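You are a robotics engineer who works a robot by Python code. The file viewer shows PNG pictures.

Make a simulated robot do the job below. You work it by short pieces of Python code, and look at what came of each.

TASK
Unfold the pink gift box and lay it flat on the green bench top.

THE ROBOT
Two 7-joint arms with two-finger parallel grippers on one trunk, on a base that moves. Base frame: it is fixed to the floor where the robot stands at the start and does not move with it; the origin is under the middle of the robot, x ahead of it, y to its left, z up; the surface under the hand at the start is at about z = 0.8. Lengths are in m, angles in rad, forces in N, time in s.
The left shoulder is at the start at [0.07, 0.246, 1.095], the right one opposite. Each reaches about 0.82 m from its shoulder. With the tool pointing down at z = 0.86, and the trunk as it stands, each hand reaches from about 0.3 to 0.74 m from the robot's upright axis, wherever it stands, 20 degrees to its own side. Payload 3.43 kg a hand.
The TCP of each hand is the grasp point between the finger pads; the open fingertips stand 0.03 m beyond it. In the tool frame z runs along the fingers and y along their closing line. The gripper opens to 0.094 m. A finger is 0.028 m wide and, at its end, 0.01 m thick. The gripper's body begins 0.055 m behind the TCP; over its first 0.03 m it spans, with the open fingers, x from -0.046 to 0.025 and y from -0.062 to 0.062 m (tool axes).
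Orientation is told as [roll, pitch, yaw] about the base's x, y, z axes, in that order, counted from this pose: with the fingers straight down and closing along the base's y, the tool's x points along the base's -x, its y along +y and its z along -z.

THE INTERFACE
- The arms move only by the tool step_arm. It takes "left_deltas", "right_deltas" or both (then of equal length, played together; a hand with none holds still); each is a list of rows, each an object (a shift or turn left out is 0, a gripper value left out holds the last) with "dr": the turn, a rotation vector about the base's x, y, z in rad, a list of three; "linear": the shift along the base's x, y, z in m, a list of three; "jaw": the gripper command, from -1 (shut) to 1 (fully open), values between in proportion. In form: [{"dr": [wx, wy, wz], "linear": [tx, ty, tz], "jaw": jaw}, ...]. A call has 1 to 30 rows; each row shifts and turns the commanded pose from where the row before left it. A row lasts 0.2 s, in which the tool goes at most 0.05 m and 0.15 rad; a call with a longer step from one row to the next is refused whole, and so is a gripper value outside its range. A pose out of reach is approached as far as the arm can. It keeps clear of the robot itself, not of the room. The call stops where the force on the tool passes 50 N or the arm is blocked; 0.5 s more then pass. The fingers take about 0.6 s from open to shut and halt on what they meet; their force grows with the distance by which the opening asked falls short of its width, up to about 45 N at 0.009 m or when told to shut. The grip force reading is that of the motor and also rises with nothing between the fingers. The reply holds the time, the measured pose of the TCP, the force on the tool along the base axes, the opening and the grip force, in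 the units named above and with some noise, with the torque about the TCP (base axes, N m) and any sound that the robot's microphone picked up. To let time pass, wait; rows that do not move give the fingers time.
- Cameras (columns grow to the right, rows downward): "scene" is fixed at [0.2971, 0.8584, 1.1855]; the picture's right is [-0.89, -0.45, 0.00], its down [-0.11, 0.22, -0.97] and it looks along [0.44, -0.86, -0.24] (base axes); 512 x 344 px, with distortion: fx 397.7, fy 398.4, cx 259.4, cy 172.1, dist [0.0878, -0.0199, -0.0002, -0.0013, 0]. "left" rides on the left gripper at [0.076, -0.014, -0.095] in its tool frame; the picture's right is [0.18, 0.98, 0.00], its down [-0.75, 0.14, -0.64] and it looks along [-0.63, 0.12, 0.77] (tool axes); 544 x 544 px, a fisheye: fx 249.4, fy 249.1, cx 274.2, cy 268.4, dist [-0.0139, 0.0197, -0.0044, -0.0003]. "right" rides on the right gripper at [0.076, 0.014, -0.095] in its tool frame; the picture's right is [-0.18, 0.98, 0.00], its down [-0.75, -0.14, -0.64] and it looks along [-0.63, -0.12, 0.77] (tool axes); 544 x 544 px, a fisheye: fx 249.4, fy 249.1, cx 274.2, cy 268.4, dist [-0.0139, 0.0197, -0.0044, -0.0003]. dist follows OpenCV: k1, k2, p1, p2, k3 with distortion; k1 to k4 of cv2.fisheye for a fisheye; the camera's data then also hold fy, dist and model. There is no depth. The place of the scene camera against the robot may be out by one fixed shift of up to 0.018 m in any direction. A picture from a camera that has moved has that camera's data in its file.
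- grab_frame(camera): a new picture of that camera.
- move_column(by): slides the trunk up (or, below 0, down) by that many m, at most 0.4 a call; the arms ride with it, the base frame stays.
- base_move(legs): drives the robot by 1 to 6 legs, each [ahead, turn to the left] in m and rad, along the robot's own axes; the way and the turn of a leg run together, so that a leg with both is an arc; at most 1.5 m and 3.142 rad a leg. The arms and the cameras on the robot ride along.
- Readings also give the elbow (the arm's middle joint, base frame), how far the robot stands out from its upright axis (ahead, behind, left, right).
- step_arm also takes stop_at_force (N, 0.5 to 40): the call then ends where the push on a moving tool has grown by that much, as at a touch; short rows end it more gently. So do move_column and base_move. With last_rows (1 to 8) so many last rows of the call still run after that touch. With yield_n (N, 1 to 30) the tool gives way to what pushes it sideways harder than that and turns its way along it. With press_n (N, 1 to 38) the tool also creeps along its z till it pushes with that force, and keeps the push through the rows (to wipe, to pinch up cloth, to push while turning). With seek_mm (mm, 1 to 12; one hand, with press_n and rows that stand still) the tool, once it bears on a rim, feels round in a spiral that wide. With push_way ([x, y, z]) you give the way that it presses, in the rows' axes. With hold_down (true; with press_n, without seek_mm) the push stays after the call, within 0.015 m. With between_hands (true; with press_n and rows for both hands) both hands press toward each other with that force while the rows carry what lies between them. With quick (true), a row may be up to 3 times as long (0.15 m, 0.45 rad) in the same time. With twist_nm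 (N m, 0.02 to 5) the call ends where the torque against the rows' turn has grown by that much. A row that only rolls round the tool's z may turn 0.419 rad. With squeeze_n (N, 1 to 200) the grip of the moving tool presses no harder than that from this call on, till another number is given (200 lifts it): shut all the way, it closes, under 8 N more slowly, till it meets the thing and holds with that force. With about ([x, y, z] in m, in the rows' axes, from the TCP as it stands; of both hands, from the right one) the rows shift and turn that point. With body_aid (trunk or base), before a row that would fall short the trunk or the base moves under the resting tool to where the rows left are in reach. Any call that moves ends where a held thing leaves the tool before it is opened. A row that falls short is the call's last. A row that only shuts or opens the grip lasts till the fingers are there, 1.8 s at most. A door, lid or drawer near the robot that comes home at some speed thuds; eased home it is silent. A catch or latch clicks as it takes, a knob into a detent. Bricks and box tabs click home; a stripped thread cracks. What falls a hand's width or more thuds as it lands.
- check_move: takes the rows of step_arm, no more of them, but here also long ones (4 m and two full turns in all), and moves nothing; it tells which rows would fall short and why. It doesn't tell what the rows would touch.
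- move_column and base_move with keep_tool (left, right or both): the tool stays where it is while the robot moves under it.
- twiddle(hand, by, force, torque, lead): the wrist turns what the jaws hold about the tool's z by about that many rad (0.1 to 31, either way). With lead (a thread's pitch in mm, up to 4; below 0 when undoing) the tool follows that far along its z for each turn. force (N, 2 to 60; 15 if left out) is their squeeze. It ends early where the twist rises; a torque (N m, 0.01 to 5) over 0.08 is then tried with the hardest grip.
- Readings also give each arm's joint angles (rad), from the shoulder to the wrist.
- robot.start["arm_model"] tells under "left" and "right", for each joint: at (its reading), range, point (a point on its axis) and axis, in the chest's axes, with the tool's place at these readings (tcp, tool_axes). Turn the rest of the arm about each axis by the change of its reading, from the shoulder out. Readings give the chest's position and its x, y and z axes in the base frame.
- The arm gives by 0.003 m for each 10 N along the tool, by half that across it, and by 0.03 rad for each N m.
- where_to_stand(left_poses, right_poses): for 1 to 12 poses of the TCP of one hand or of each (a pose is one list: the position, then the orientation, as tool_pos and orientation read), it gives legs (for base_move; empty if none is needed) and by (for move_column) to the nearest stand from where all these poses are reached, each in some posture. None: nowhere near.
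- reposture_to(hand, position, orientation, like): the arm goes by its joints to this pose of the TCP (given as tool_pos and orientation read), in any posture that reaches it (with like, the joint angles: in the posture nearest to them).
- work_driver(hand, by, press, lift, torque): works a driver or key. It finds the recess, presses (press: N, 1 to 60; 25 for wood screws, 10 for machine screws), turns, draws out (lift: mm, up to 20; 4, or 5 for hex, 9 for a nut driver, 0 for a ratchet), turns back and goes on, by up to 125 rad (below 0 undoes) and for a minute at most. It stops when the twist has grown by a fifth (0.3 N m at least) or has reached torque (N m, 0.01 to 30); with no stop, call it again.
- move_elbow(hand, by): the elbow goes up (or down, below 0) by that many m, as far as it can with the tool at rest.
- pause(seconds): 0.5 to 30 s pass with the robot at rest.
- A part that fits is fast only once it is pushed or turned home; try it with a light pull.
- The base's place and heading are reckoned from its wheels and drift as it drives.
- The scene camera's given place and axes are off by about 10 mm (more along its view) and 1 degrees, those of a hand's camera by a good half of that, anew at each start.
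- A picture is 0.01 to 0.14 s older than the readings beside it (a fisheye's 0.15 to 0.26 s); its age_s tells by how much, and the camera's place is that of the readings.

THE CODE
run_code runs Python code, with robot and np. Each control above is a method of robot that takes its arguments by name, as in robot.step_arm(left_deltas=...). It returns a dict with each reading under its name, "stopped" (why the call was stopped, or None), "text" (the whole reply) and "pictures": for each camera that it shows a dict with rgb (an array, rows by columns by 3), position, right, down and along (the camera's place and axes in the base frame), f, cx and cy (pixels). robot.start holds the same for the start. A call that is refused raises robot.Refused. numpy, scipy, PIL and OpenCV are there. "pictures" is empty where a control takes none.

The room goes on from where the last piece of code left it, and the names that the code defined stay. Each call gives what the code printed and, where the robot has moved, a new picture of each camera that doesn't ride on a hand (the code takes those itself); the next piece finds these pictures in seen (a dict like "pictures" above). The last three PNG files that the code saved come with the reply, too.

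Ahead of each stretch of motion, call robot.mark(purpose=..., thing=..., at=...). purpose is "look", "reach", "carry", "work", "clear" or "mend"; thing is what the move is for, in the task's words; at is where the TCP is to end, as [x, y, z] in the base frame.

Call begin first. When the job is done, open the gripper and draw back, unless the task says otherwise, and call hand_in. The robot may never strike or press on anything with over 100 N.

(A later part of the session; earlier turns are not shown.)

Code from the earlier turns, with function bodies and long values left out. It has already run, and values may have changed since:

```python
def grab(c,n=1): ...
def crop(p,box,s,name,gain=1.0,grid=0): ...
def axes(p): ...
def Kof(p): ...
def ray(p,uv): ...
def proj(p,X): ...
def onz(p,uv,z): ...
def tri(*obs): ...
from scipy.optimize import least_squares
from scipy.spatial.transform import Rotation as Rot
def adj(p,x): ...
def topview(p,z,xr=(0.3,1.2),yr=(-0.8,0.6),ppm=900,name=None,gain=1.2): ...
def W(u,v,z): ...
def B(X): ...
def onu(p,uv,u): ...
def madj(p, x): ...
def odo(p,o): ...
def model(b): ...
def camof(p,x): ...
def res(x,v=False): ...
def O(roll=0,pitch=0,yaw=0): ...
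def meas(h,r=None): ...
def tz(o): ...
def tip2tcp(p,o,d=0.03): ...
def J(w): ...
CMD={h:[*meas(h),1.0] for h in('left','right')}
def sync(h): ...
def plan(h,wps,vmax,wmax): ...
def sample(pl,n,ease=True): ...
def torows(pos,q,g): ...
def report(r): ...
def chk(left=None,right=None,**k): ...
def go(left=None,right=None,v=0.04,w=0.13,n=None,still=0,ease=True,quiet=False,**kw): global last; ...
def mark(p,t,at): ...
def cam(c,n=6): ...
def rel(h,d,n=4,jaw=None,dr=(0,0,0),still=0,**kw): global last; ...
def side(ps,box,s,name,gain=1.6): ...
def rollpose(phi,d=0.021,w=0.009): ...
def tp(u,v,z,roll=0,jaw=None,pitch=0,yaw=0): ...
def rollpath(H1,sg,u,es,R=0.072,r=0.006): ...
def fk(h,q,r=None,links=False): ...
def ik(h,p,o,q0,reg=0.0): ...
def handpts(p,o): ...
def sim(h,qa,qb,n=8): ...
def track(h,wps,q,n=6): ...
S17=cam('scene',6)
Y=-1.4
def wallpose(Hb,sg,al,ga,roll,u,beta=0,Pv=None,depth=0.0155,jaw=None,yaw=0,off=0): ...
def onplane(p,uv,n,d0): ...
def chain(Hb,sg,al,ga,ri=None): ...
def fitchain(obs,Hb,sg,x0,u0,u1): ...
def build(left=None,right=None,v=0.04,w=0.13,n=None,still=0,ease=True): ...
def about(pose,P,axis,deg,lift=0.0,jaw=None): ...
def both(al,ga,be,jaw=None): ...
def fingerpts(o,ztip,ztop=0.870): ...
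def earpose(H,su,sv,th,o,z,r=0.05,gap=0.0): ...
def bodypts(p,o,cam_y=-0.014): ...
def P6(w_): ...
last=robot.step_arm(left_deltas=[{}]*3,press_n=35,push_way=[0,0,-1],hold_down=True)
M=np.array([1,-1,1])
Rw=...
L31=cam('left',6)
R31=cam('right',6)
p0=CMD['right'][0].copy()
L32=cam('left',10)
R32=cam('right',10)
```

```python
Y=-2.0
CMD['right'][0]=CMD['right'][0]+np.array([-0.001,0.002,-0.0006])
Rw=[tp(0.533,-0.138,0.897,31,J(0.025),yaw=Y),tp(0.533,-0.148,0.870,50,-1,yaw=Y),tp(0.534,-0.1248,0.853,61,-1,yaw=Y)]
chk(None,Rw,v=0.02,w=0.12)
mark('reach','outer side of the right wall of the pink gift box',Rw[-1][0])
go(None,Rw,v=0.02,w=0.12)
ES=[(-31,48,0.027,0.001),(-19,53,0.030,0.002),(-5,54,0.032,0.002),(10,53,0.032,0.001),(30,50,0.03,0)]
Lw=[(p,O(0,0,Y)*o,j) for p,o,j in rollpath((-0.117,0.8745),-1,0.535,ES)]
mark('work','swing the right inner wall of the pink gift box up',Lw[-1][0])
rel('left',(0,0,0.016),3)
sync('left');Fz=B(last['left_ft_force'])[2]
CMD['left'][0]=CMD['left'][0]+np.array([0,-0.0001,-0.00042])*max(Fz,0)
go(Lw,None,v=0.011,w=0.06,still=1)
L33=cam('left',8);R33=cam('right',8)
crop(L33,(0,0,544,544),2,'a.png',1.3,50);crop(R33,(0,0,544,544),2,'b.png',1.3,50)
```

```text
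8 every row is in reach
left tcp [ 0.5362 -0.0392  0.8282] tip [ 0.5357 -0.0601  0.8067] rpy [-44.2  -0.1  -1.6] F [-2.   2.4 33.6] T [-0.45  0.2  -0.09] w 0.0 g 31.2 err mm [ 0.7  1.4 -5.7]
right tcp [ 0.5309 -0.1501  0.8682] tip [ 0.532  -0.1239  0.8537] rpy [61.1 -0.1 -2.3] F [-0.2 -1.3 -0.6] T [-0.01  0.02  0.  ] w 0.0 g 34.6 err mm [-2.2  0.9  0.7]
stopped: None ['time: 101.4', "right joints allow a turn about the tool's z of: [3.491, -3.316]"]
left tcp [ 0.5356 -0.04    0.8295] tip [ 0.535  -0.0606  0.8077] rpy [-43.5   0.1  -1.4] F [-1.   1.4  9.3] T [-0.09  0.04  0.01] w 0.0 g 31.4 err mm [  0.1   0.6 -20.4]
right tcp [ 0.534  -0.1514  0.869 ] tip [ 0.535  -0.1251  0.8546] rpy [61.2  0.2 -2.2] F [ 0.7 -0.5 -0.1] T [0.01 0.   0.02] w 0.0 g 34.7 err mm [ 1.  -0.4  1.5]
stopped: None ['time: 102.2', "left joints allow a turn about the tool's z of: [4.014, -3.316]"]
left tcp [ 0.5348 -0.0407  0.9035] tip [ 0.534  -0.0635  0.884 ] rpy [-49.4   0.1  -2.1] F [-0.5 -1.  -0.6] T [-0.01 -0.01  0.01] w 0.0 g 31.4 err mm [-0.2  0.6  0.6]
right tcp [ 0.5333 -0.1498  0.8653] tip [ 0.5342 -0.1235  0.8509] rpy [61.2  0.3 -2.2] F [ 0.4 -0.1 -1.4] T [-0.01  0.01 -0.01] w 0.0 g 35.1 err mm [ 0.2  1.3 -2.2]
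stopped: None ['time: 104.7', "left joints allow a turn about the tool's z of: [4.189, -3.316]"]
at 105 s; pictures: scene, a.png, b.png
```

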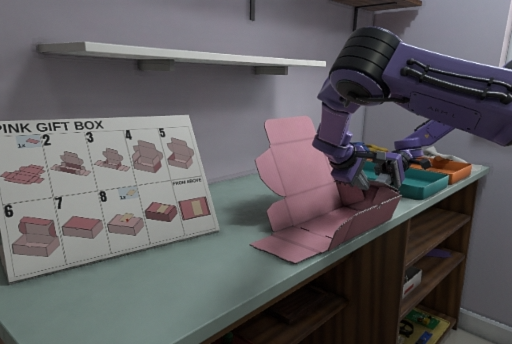

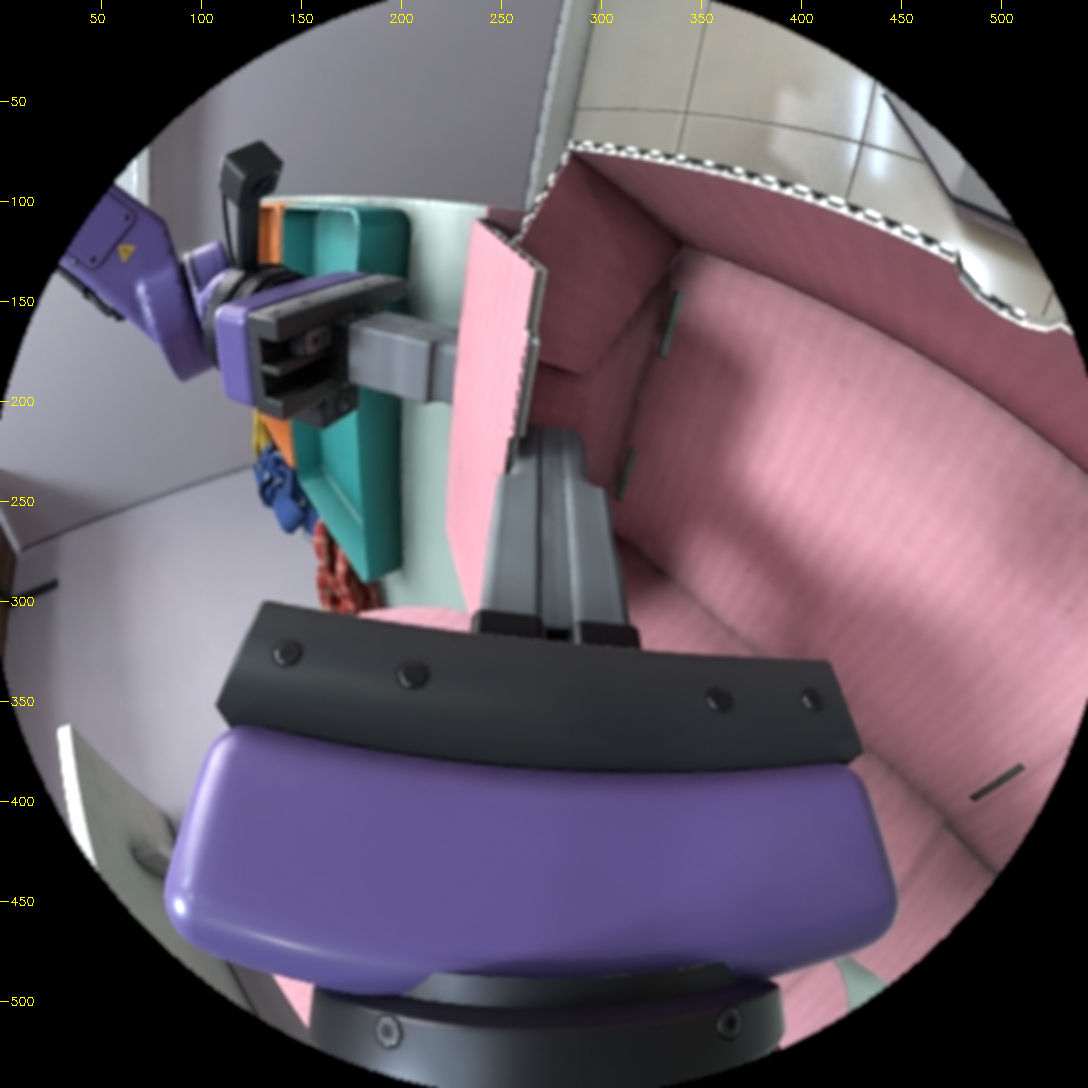

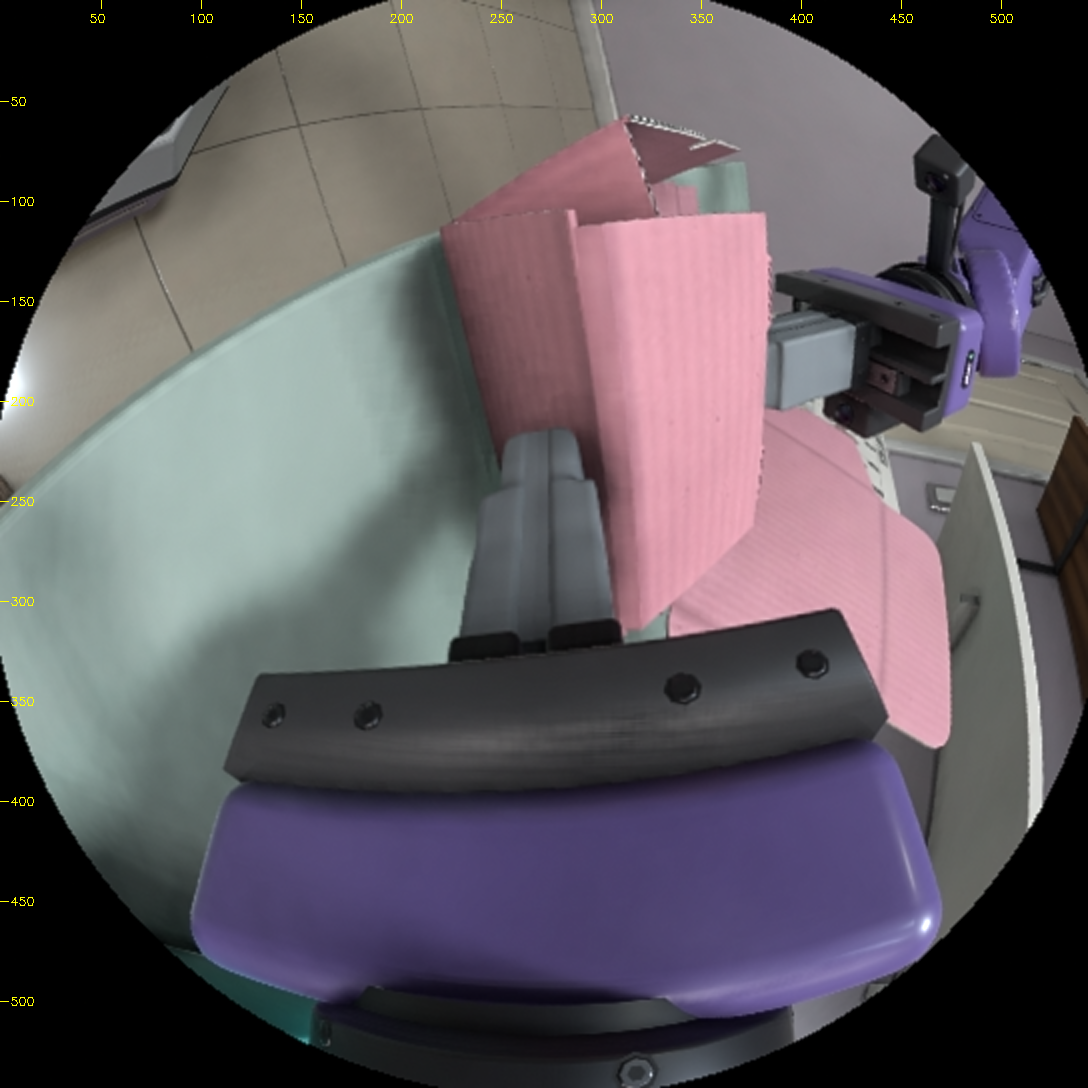

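```python
for k,o in {'free corner':[(L33,(268,134.5)),(R33,(382.5,106.5))],'outer top':[(L33,(243,103)),(R33,(285.5,104.7))],'front top':[(L33,(285,72)),(R33,(313.5,58.5))]}.items():
    X,e=tri(*o);print(k,B(X),e)
print('foot',B(onz(R33,(220,114),0.80)),B(onz(L33,(341,123),0.803)))
mv=lambda v:-0.119-(v-0.1576)
Lw=[tp(0.535,mv(v),z,-ro,-1,yaw=Y) for v,z,ro in[(0.119,0.897,48),(0.140,0.911,45),(0.160,0.915,43),(0.182,0.911,40),(0.201,0.903,37)]]
Rw=[tp(0.534,v,z,ro,-1,yaw=Y) for v,z,ro in[(-0.1245,0.852,61),(-0.1238,0.851,62),(-0.123,0.850,63),(-0.1225,0.849,66),(-0.122,0.849,68)]]
chk(Lw,Rw,v=0.011,w=0.06)
```

```text
free corner [ 0.4759 -0.0568  0.907 ] [array([-0.4,  0.8]), array([-0.2, -0.5])]
outer top [ 0.465  -0.1255  0.8742] [array([-0.2,  0.5]), array([-0.2, -0.8])]
front top [ 0.4428 -0.086   0.8767] [array([-0. ,  1.2]), array([ 0. , -1.2])]
foot [ 0.4669 -0.0824  0.8   ] [ 0.4671 -0.0922  0.803 ]
12 every row is in reach
at 105 s; pictures: scene
```

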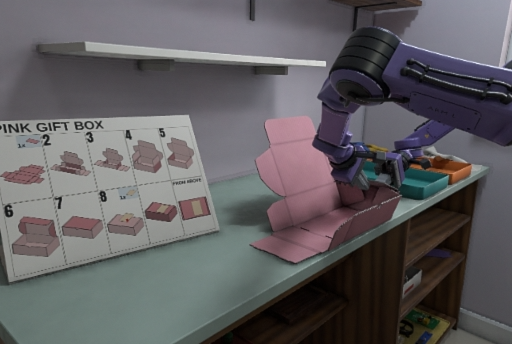

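```python
mark('work','straighten the right side wall of the pink gift box',Lw[-1][0])
go(Lw,Rw,v=0.011,w=0.06,still=2)
L34=cam('left',6);R34=cam('right',6)
crop(L34,(0,0,544,544),2,'a.png',1.3,50);crop(R34,(0,0,544,544),2,'b.png',1.3,50)
```

```text
left tcp [ 0.5353 -0.144   0.9289] tip [ 0.5343 -0.1617  0.9047] rpy [-36.3   0.5  -2.5] F [-0.9  4.   0.7] T [ 0.07 -0.01 -0.01] w 0.0 g 32.4 err mm [-0.3  0.4  1.9]
right tcp [ 0.5335 -0.151   0.8602] tip [ 0.5345 -0.1232  0.8491] rpy [68.2  0.2 -2.1] F [ 0.9 -2.7 -0.9] T [0.13 0.05 0.  ] w 0.0 g 34.6 err mm [ 0.5 -1.2 -0. ]
stopped: None ['time: 107.5', "left joints allow a turn about the tool's z of: [4.363, -1.92]", "right joints allow a turn about the tool's z of: [3.491, -3.142]"]
at 108 s; pictures: scene, a.png, b.png
```

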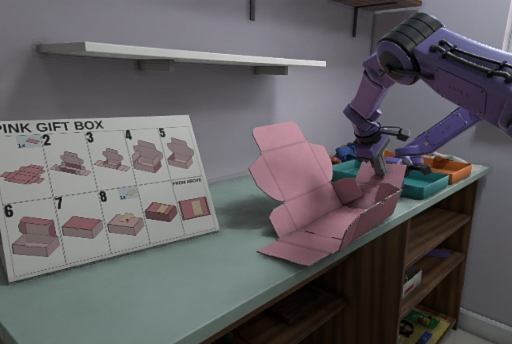

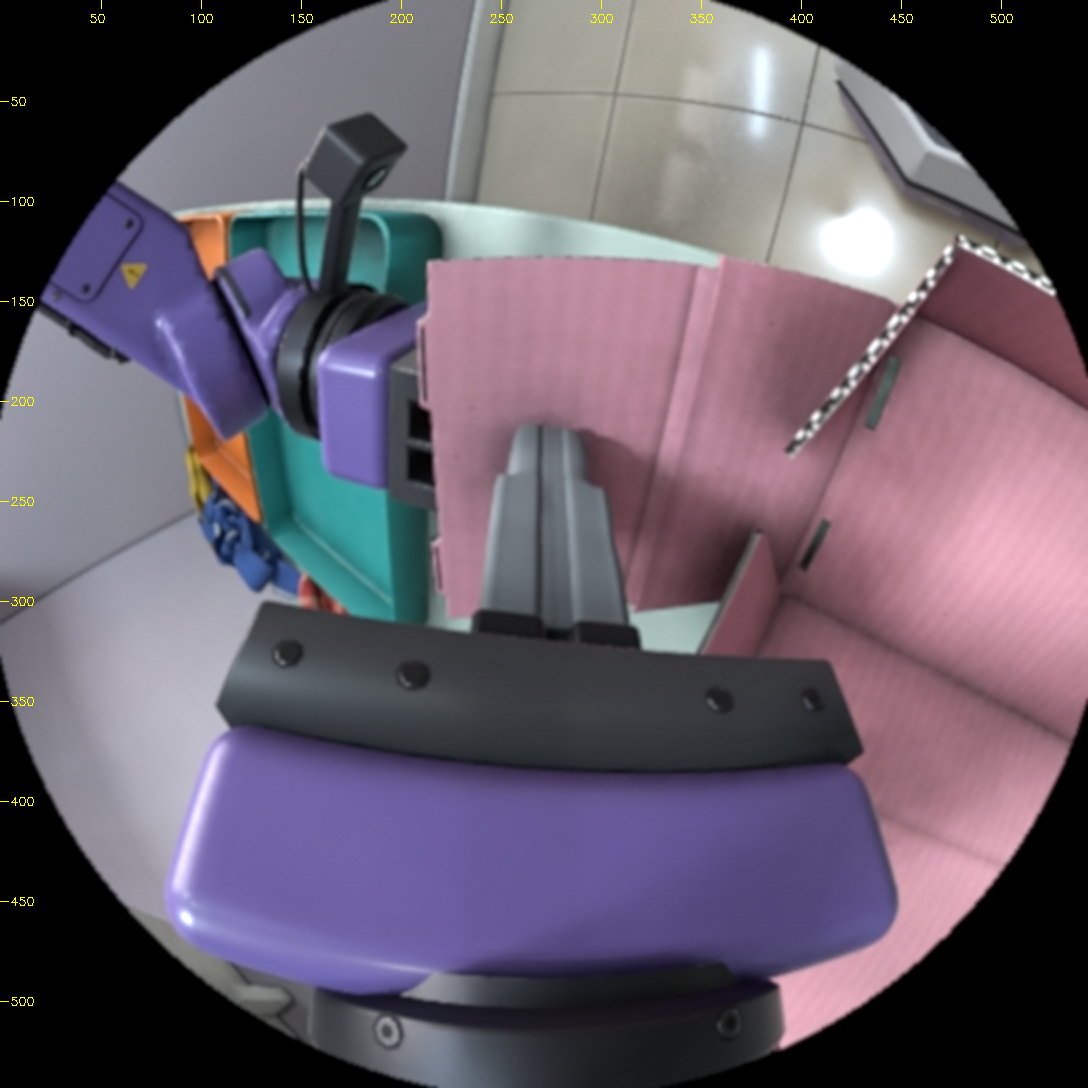

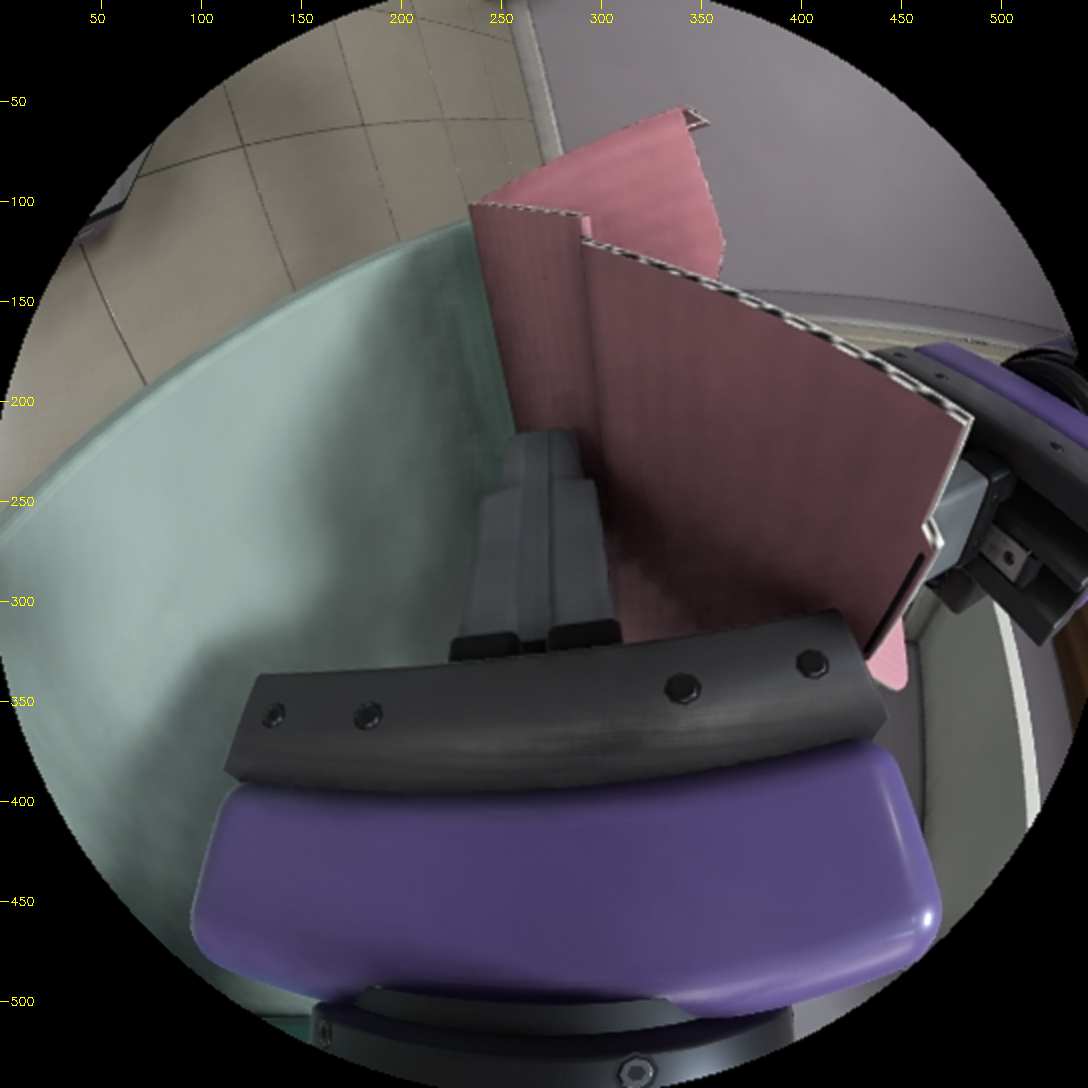

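```python
def Ofw(lean,yaw=0): return Rot.from_euler('z',yaw,degrees=True)*Rot.from_euler('y',-lean,degrees=True)*Rot.from_euler('z',-90,degrees=True)
def tpo(p,o,jaw=None): return (tip2tcp(p,o),o,jaw)
Lw=[tp(0.535,-0.139,0.916,-38,-1,yaw=Y),tp(0.535,-0.10,0.927,-38,-1,yaw=Y),tp(0.525,-0.05,0.94,-30,-1,yaw=-18),tpo((0.47,0.035,0.935),Rot.from_euler('y',-10,degrees=True)*O(-10,0,-60),J(0.02)),tpo((0.432,0.07,0.905),Ofw(22,Y),J(0.03))]
chk(Lw,None,v=0.03)
mark('reach','front wall of the pink gift box',Lw[-1][0])
go(Lw,None,v=0.03,w=0.14)
L35=cam('left',8);R35=cam('right',8);S35=cam('scene',8)
crop(L35,(0,0,544,544),2,'a.png',1.3,50);crop(R35,(0,0,544,544),2,'b.png',1.3,50);crop(S35,(230,110,430,280),6,'c.png',1.7,10)
```

```text
18 every row is in reach
left tcp [0.421  0.0718 0.9353] tip [0.4325 0.0716 0.9076] rpy [ 22.5   0.5 -92. ] F [-0.1  1.   0.3] T [ 0.01  0.   -0.02] w 0.03 g 0.1 err mm [0.3 1.4 2.5]
right tcp [ 0.5337 -0.1498  0.8594] tip [ 0.5347 -0.122   0.8482] rpy [68.1  0.3 -2.2] F [0.3 0.5 0.1] T [-0.01 -0.    0.01] w 0.0 g 34.3 err mm [ 0.7 -0.  -0.8]
stopped: None ['time: 111.4', "left joints allow a turn about the tool's z of: [3.491, -3.491]"]
at 111 s; pictures: scene, a.png, b.png, c.png
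```

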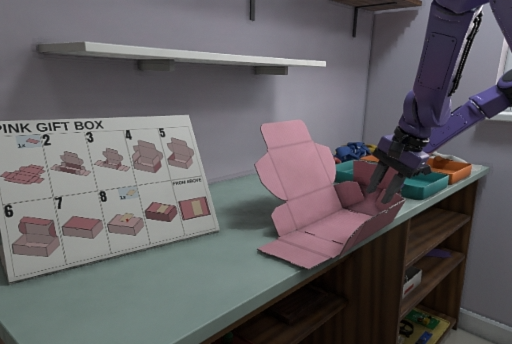

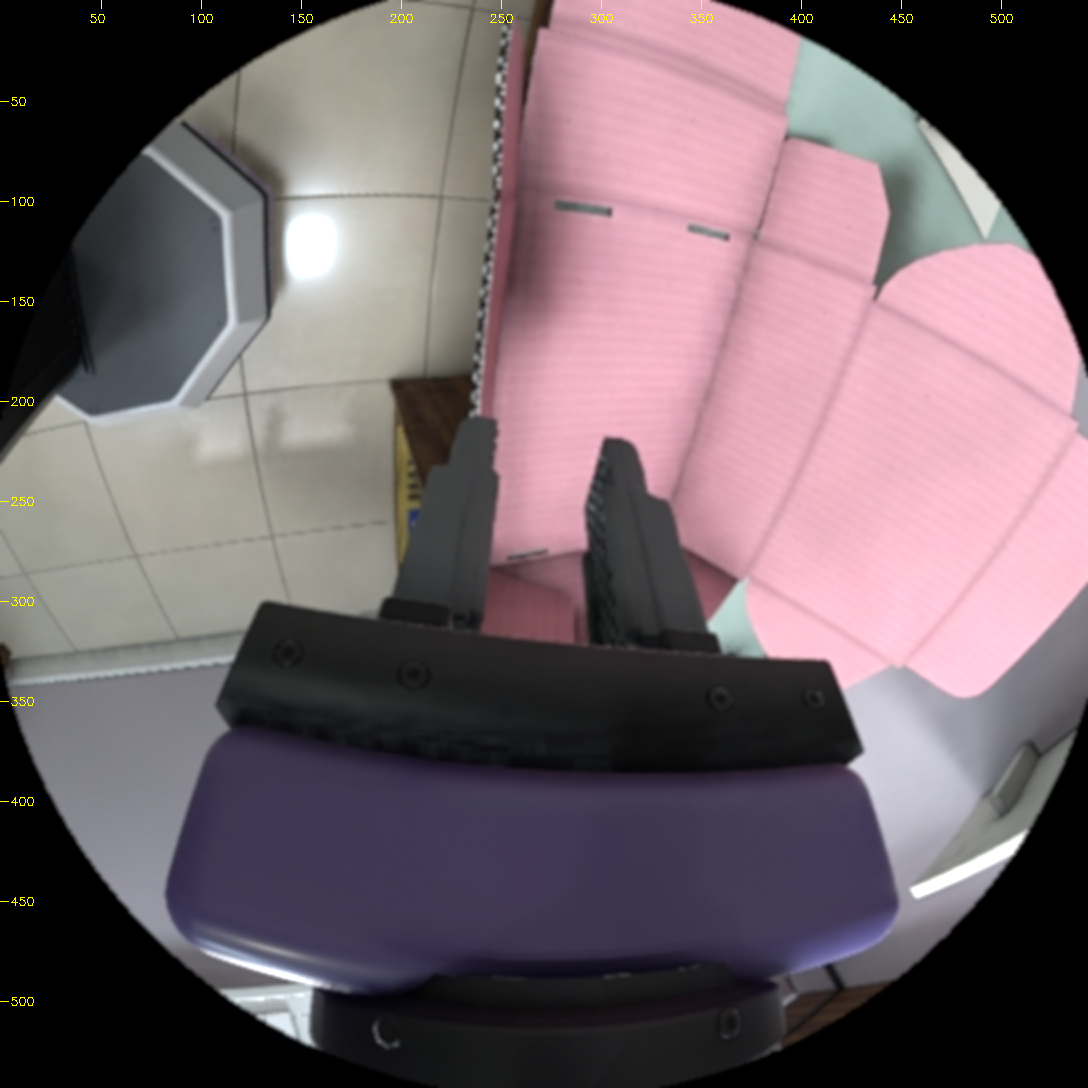

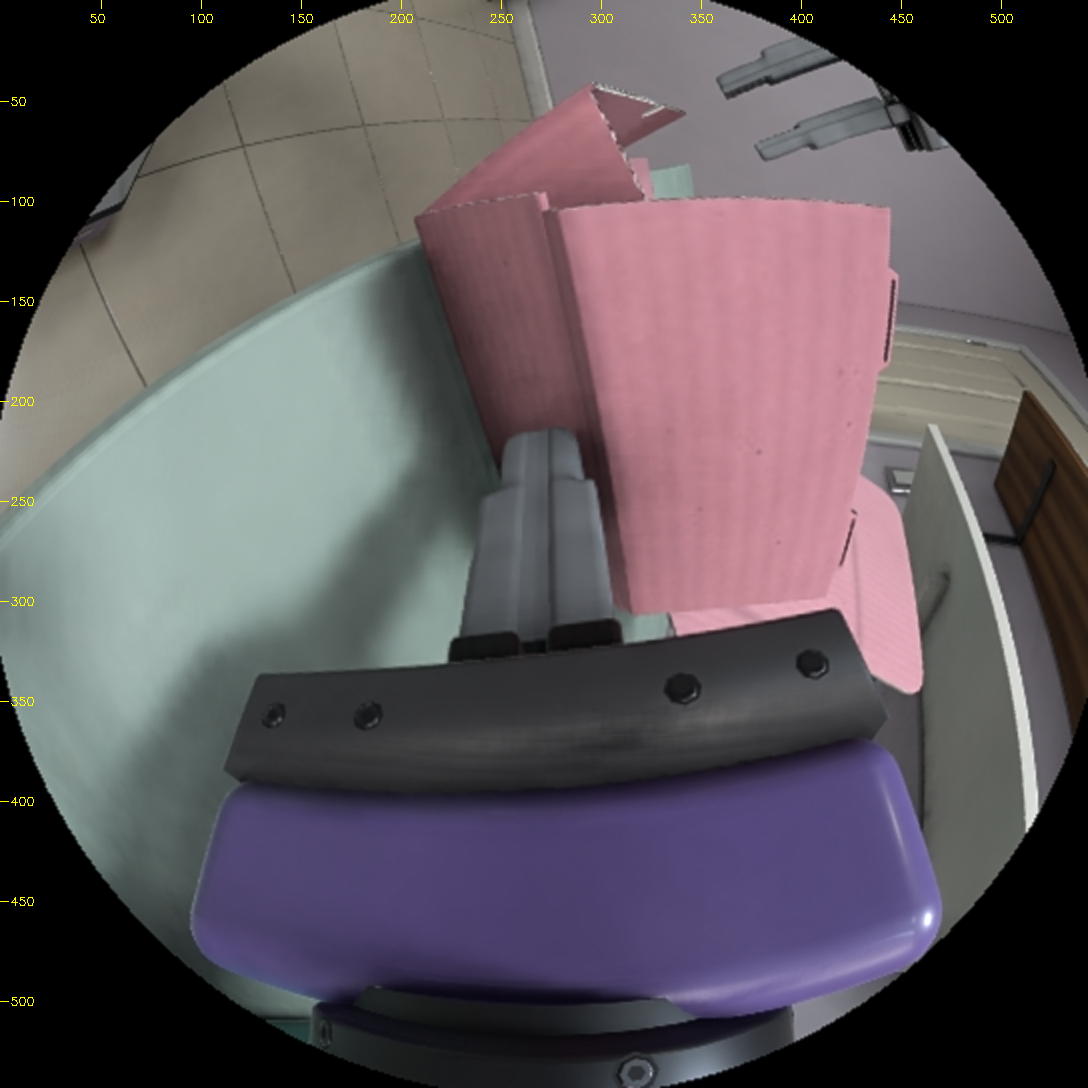

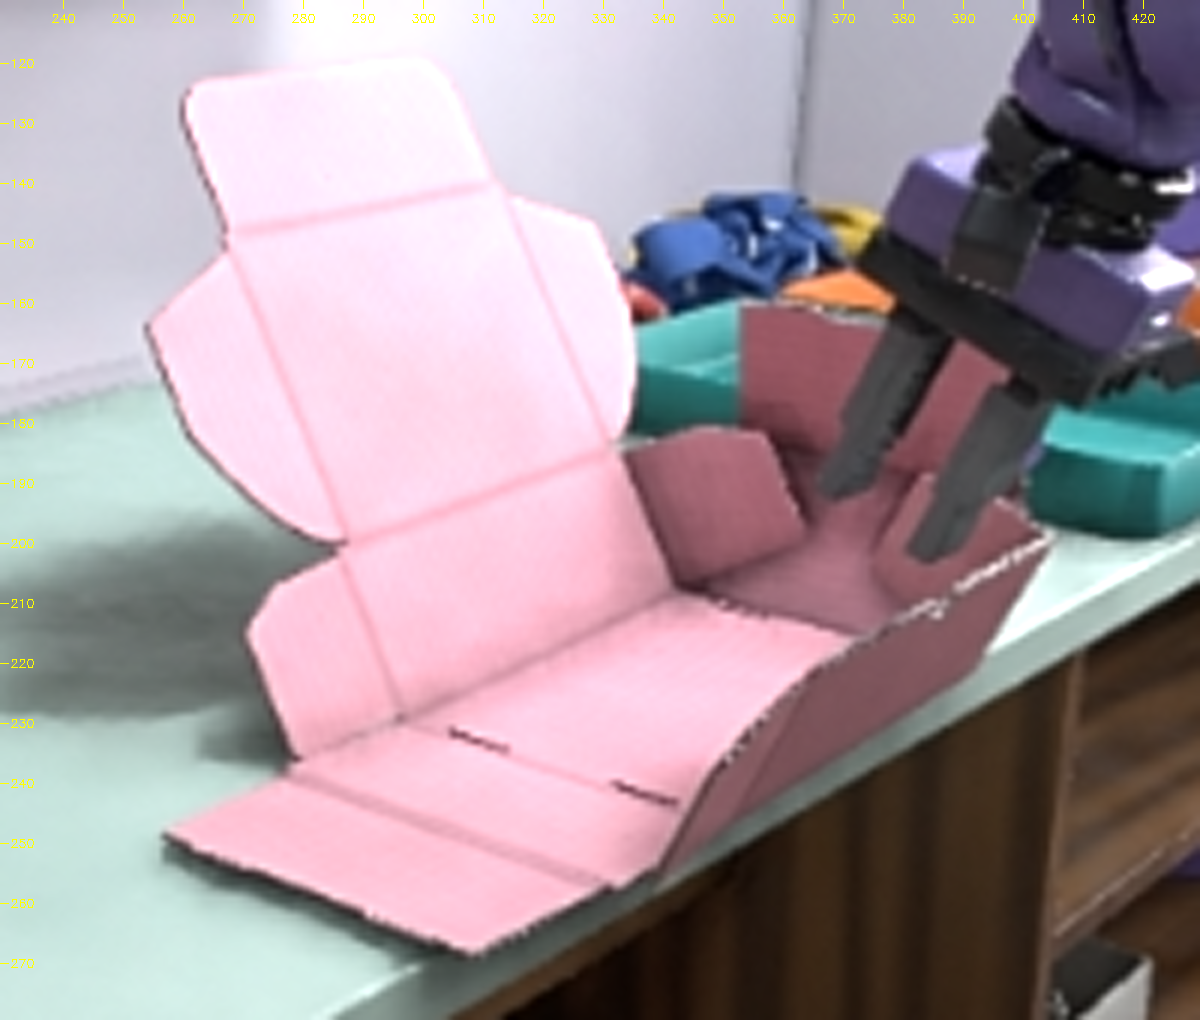

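```python
for k,uv in {'Lslot f':(277,102.3),'Lslot f2':(305,106.3),'Lslot b':(343.5,114),'Lslot b2':(364,118.3),'BL':(378.5,117),'Rslot f':(254,279),'Rslot f2':(274,275.7),'back crease':(340,246),'back crease2':(360,170)}.items(): print(k,B(onz(L35,uv,0.802)))
for k,uv in {'BL':(296.5,229),'BR':(342,208),'Lslot b2':(304,231.3),'Lslot f':(342.5,243.3)}.items(): print('scene',k,B(onz(S35,uv,0.802)))
print('R foot',B(onz(R35,(208,109),0.80)))
for z in(0.865,0.87,0.875): print(z,[B(onz(L35,uv,z)) for uv in[(251,30),(246,100),(238,205)]])
for k,o in {'FRtop':[(R35,(297,42.5)),(S35,(404.5,199))],'free back':[(R35,(414,298)),(S35,(353,160.3))]}.items():
    X,e=tri(*o);print(k,B(X),e)
print('outer top',onplane(R35,(272,96),(1,0,0),0.458),'fold',onplane(R35,(279,105),(1,0,0),0.462),'free',onplane(R35,(444.5,104.5),(1,0,0),0.462))
```

```text
Lslot f [0.4693 0.1414 0.802 ]
Lslot f2 [0.4979 0.1416 0.802 ]
Lslot b [0.5439 0.1419 0.802 ]
Lslot b2 [0.5728 0.143  0.802 ]
BL [0.594  0.1495 0.802 ]
Rslot f [ 0.4716 -0.0714  0.802 ]
Rslot f2 [ 0.5    -0.0717  0.802 ]
back crease [ 0.5976 -0.0352  0.802 ]
back crease2 [0.5886 0.0803 0.802 ]
scene BL [0.5924 0.1524 0.802 ]
scene BR [ 0.5977 -0.069   0.802 ]
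scene Lslot b2 [0.5707 0.1513 0.802 ]
scene Lslot f [0.4678 0.1467 0.802 ]
R foot [ 0.4622 -0.083   0.8   ]
0.865 [array([0.4188, 0.1884, 0.865 ]), array([0.4218, 0.1433, 0.865 ]), array([0.4236, 0.0696, 0.865 ])]
0.87 [array([0.4173, 0.1871, 0.87  ]), array([0.4202, 0.1435, 0.87  ]), array([0.422 , 0.0722, 0.87  ])]
0.875 [array([0.4159, 0.1858, 0.875 ]), array([0.4187, 0.1437, 0.875 ]), array([0.4205, 0.0748, 0.875 ])]
FRtop [ 0.4301 -0.0769  0.8669] [array([-2.6, -3.3]), array([-1. , -0.5])]
free back [ 0.5961 -0.1089  0.9376] [array([-2.7, -0.8]), array([ 0.2, -0.8])]
outer top [ 0.458  -0.2304  0.9087] fold [ 0.462  -0.1823  0.89  ] free [ 0.462  -0.1875  0.9204]
at 111 s; pictures: none, as the robot has not moved
```

```python
Y=0.6
CMD['left'][0]=CMD['left'][0]+np.array([0,0.0008,0.001])
Lw=[tpo((0.4145,0.07,0.888),Ofw(24,Y),J(0.03)),tpo((0.4278,0.07,0.8545),Ofw(24,Y),J(0.022))]
Rw=[tp(0.531,-0.152,0.868,54,-1,yaw=-1),tp(0.526,-0.158,0.93,25,J(0.015),yaw=Y),tp(0.524,-0.132,0.966,4,J(0.035),yaw=Y),tp(0.524,-0.109,0.955,-8,J(0.035),yaw=Y)]
chk(Lw,Rw,v=0.03)
mark('reach','front wall and edge of the right inner wall of the pink gift box',Rw[-1][0])
go(Lw,Rw,v=0.03)
L36=cam('left',8);R36=cam('right',8);S36=cam('scene',8)
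crop(L36,(0,0,544,544),2,'a.png',1.3,50);crop(R36,(0,0,544,544),2,'b.png',1.3,50);crop(S36,(230,110,430,280),6,'c.png',1.5,10)
```

```text
12 every row is in reach
left tcp [0.4159 0.0691 0.882 ] tip [0.4283 0.0693 0.8547] rpy [ 24.5   0.1 -89.3] F [-0.2 -0.2 -0.1] T [ 0.01 -0.03 -0.01] w 0.0217 g 0.0 err mm [ 0.3 -0.8  0.1]
right tcp [ 0.5218 -0.1051  0.987 ] tip [ 0.5219 -0.1091  0.9573] rpy [-7.6 -0.2  0.2] F [ 0.5 -0.2  1. ] T [ 0.04  0.   -0.04] w 0.0351 g 0.0 err mm [-2.1 -0.3  2.3]
stopped: None ['time: 115.5', "left joints allow a turn about the tool's z of: [3.665, -0.873]", "right joints allow a turn about the tool's z of: [0.349, -5.236]"]
at 115 s; pictures: scene, a.png, b.png, c.png
```

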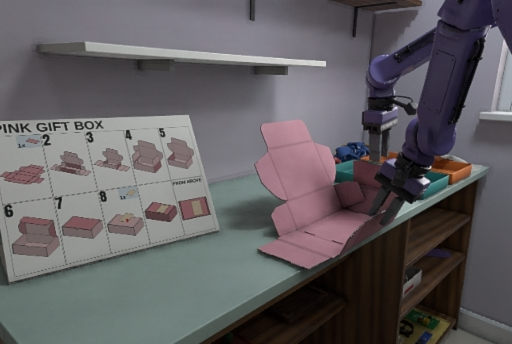

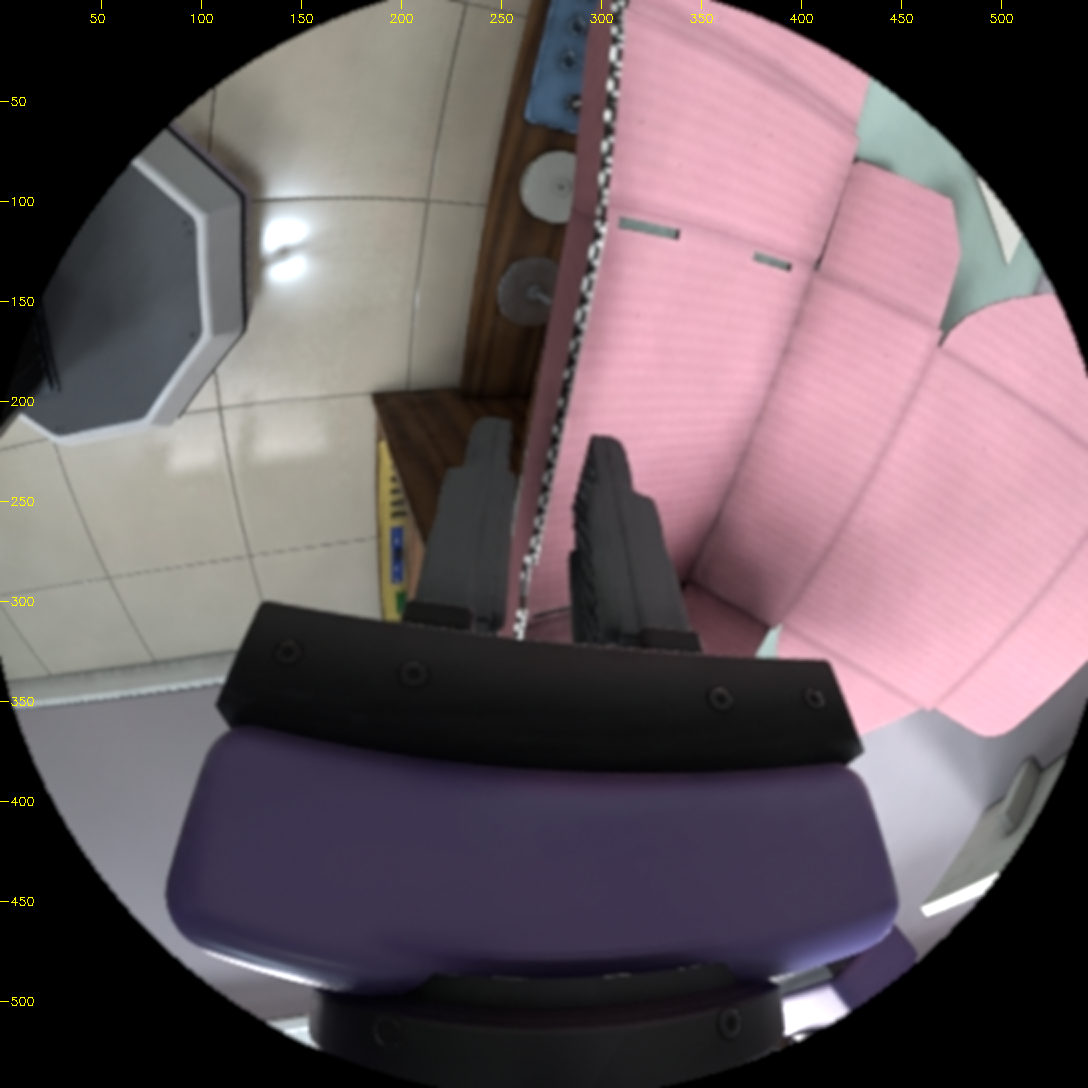

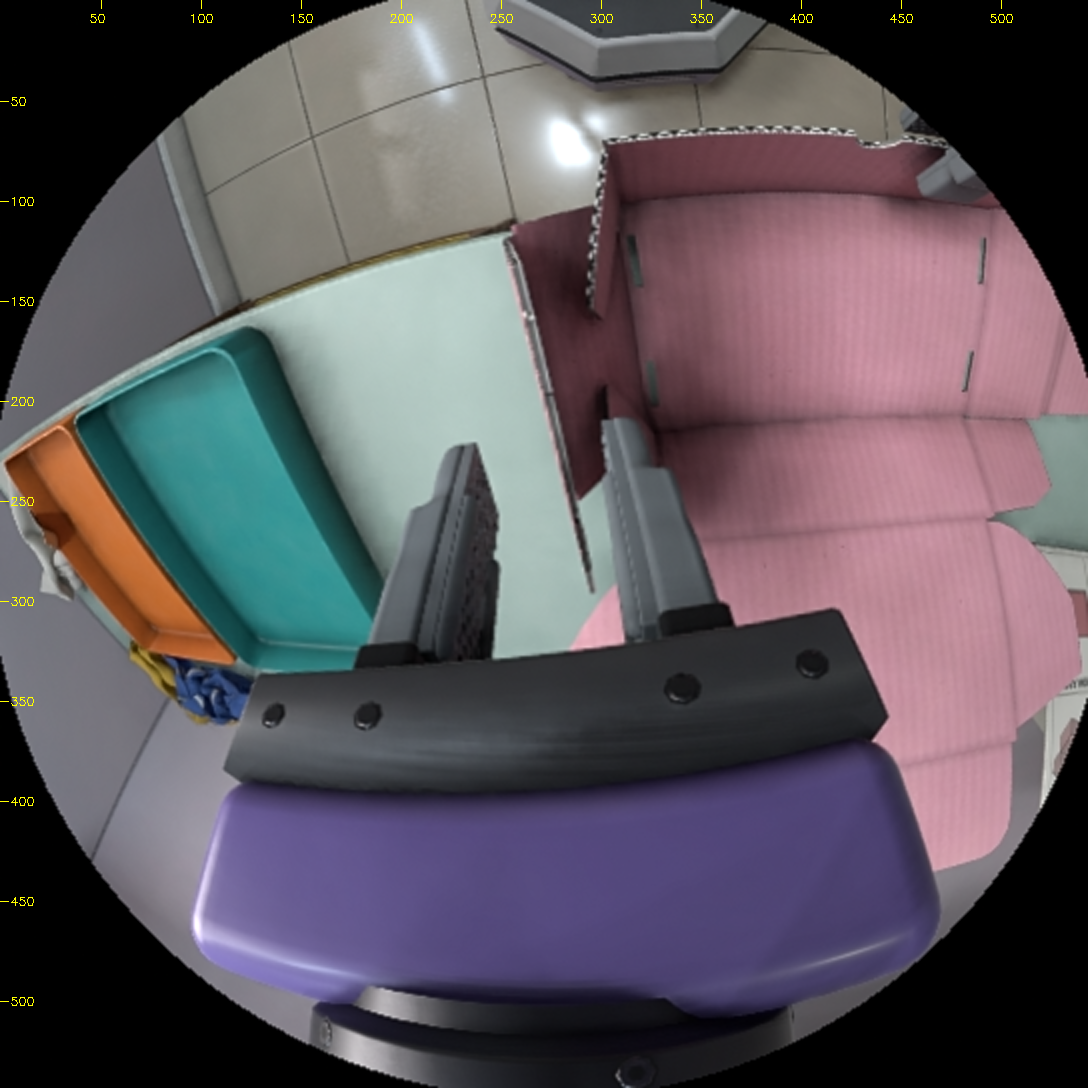

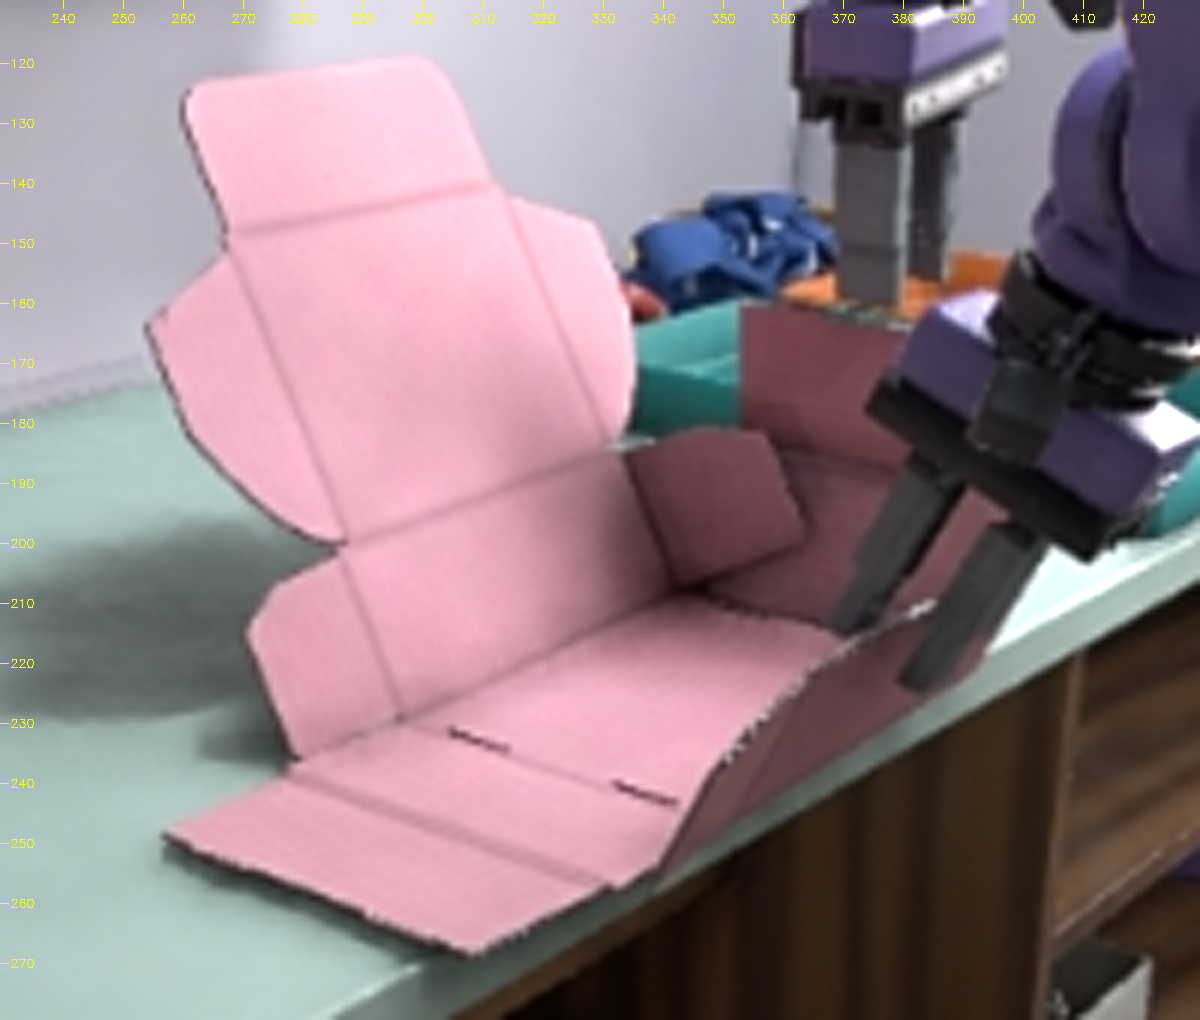

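```python
L36=cam('left',12);R36=cam('right',12)
ob={'Lf1':[(L35,(277,102.3)),(L36,(309.3,111.3)),(R36,(491.5,119))],'Lf2':[(L35,(305,106.3)),(L36,(339.3,117)),(R36,(490,142))],
'Lb1':[(L35,(343.5,114)),(L36,(377,128.5)),(R36,(485,175.5))],'Lb2':[(L35,(364,118.3)),(L36,(395,133.8)),(R36,(482.5,195.5))],
'Rf1':[(L35,(254,279)),(R36,(315.5,117.5))],'Rf2':[(L35,(274,275.7)),(R36,(319.5,143.5))],'Rb1':[(R36,(325,181))],'Rb2':[(R36,(328,203))]}
def bm(b):
    u,v,ya,a1,a2,hw=b;R=Rot.from_euler('z',ya)
    return {s+f+k:W(*(np.array([u,v,0.8015])+R.apply([sf*(a2 if (k=='1')==(f=='f') else a1),ss*hw,0]))) for s,ss in(('L',1),('R',-1)) for f,sf in(('f',-1),('b',1)) for k in'12'}
def f(x):
    m=bm(x[:6]);r=[]
    for k,o in ob.items():
        for p,uv in o: r+=list((proj(madj(p,x[6:12] if p is not R36 else x[12:18]),m[k])-uv)/0.6)
    return np.r_[r,x[6:9]/0.002,x[9:12]/0.006,x[12:15]/0.002,x[15:18]/0.006]
s=least_squares(f,np.r_[0.523,0.035,0,0.022,0.052,0.106,np.zeros(12)]);print(s.x,np.degrees(s.x[2]),s.cost)
for k,uv in{'free front':(254,119),'free back':(296,296)}.items(): print(k,B(onz(R36,uv,0.939)))
for k,uv in{'outer top f':(256,113),'outer top b':(290,250)}.items(): print(k,B(onz(R36,uv,0.864)))
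print('front top',[B(onz(R36,uv,0.869)) for uv in[(303,70.5),(400,65),(470,73)]],[B(onz(L36,uv,0.869)) for uv in[(303,100),(283,190),(266,275)]])
crop(R36,(235,90,335,310),6,'a.png',1.6,10)
```

```text
[ 0.5271  0.0325  0.0255  0.0231  0.0522  0.1087  0.0015  0.0003 -0.0007 -0.0067  0.0094 -0.0066 -0.0005 -0.0009  0.0003  0.003  -0.0035  0.0044] 1.4608632801192052 9.476537843477248
free front [ 0.4587 -0.1109  0.939 ]
free back [ 0.5985 -0.1069  0.939 ]
outer top f [ 0.4602 -0.1253  0.864 ]
outer top b [ 0.606  -0.1193  0.864 ]
front top [array([ 0.4305, -0.0812,  0.869 ]), array([ 0.4284, -0.0044,  0.869 ]), array([0.4275, 0.0614, 0.869 ])] [array([0.4218, 0.1462, 0.869 ]), array([0.4223, 0.1031, 0.869 ]), array([0.4237, 0.049 , 0.869 ])]
at 115 s; pictures: a.png
```

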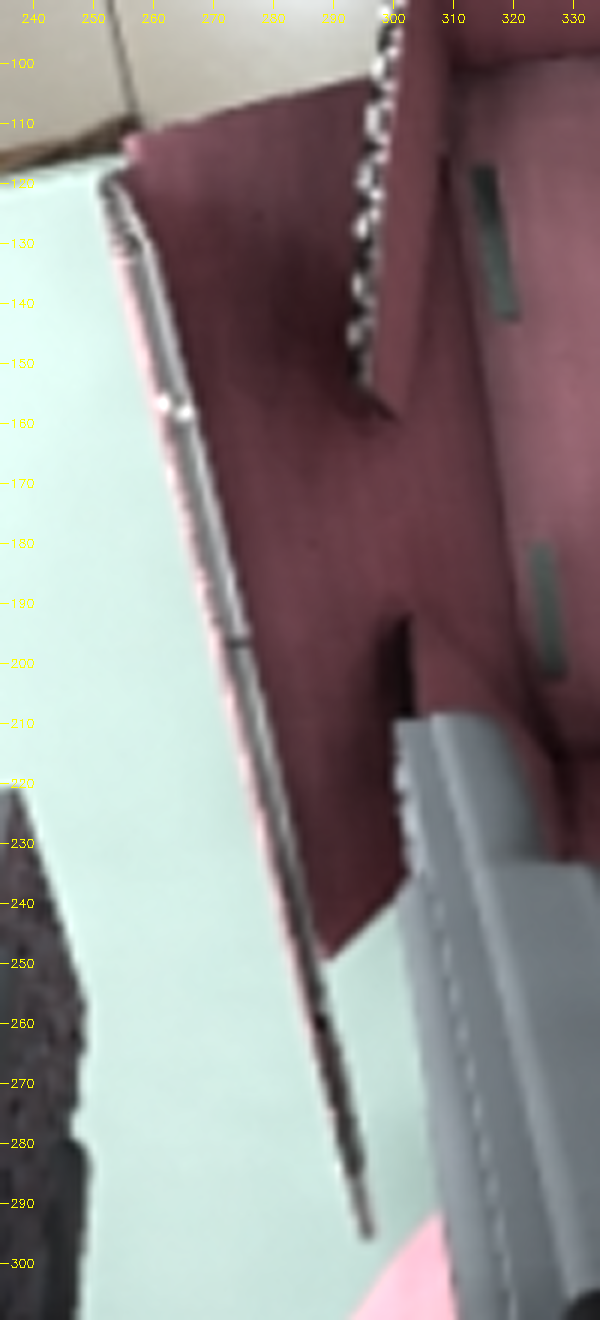

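```python
Y=1.5;Hr=(-0.083,0.8005);UR=0.5265
Lw=[tpo((0.4285,0.07,0.8545),Ofw(24,Y),J(0.012))]
Rw=[tp(UR,-0.1135,0.922,-12,J(0.016),yaw=Y)]
mark('reach','front wall and edge of the right inner wall of the pink gift box',Rw[-1][0])
go(Lw,Rw,v=0.015,quiet=True)
last=robot.step_arm(left_deltas=[{'jaw':-1}],right_deltas=[{'jaw':-1}]);CMD['left'][2]=-1;CMD['right'][2]=-1;report(last)
L37=cam('left',6);R37=cam('right',8);crop(L37,(170,80,370,330),4,'a.png',1.5,10);crop(R37,(170,80,370,330),4,'b.png',1.5,10)
```

```text
left tcp [0.4163 0.0701 0.8829] tip [0.4287 0.0705 0.8556] rpy [ 24.5   0.2 -88.2] F [-0.8  2.3  0.9] T [ 0.03 -0.01  0.03] w 0.0024 g 44.9 err mm [0.  0.4 1. ]
right tcp [ 0.5229 -0.1064  0.953 ] tip [ 0.5231 -0.1126  0.9236] rpy [-11.9   0.1   1.5] F [-0.6 -0.1  1. ] T [-0.14  0.02  0.17] w 0.0016 g 45.3 err mm [-3.4  0.8  1.7]
stopped: None ['time: 117.6', "left joints allow a turn about the tool's z of: [3.665, -0.873]", "right joints allow a turn about the tool's z of: [0.349, -5.236]"]
at 118 s; pictures: scene, a.png, b.png
```

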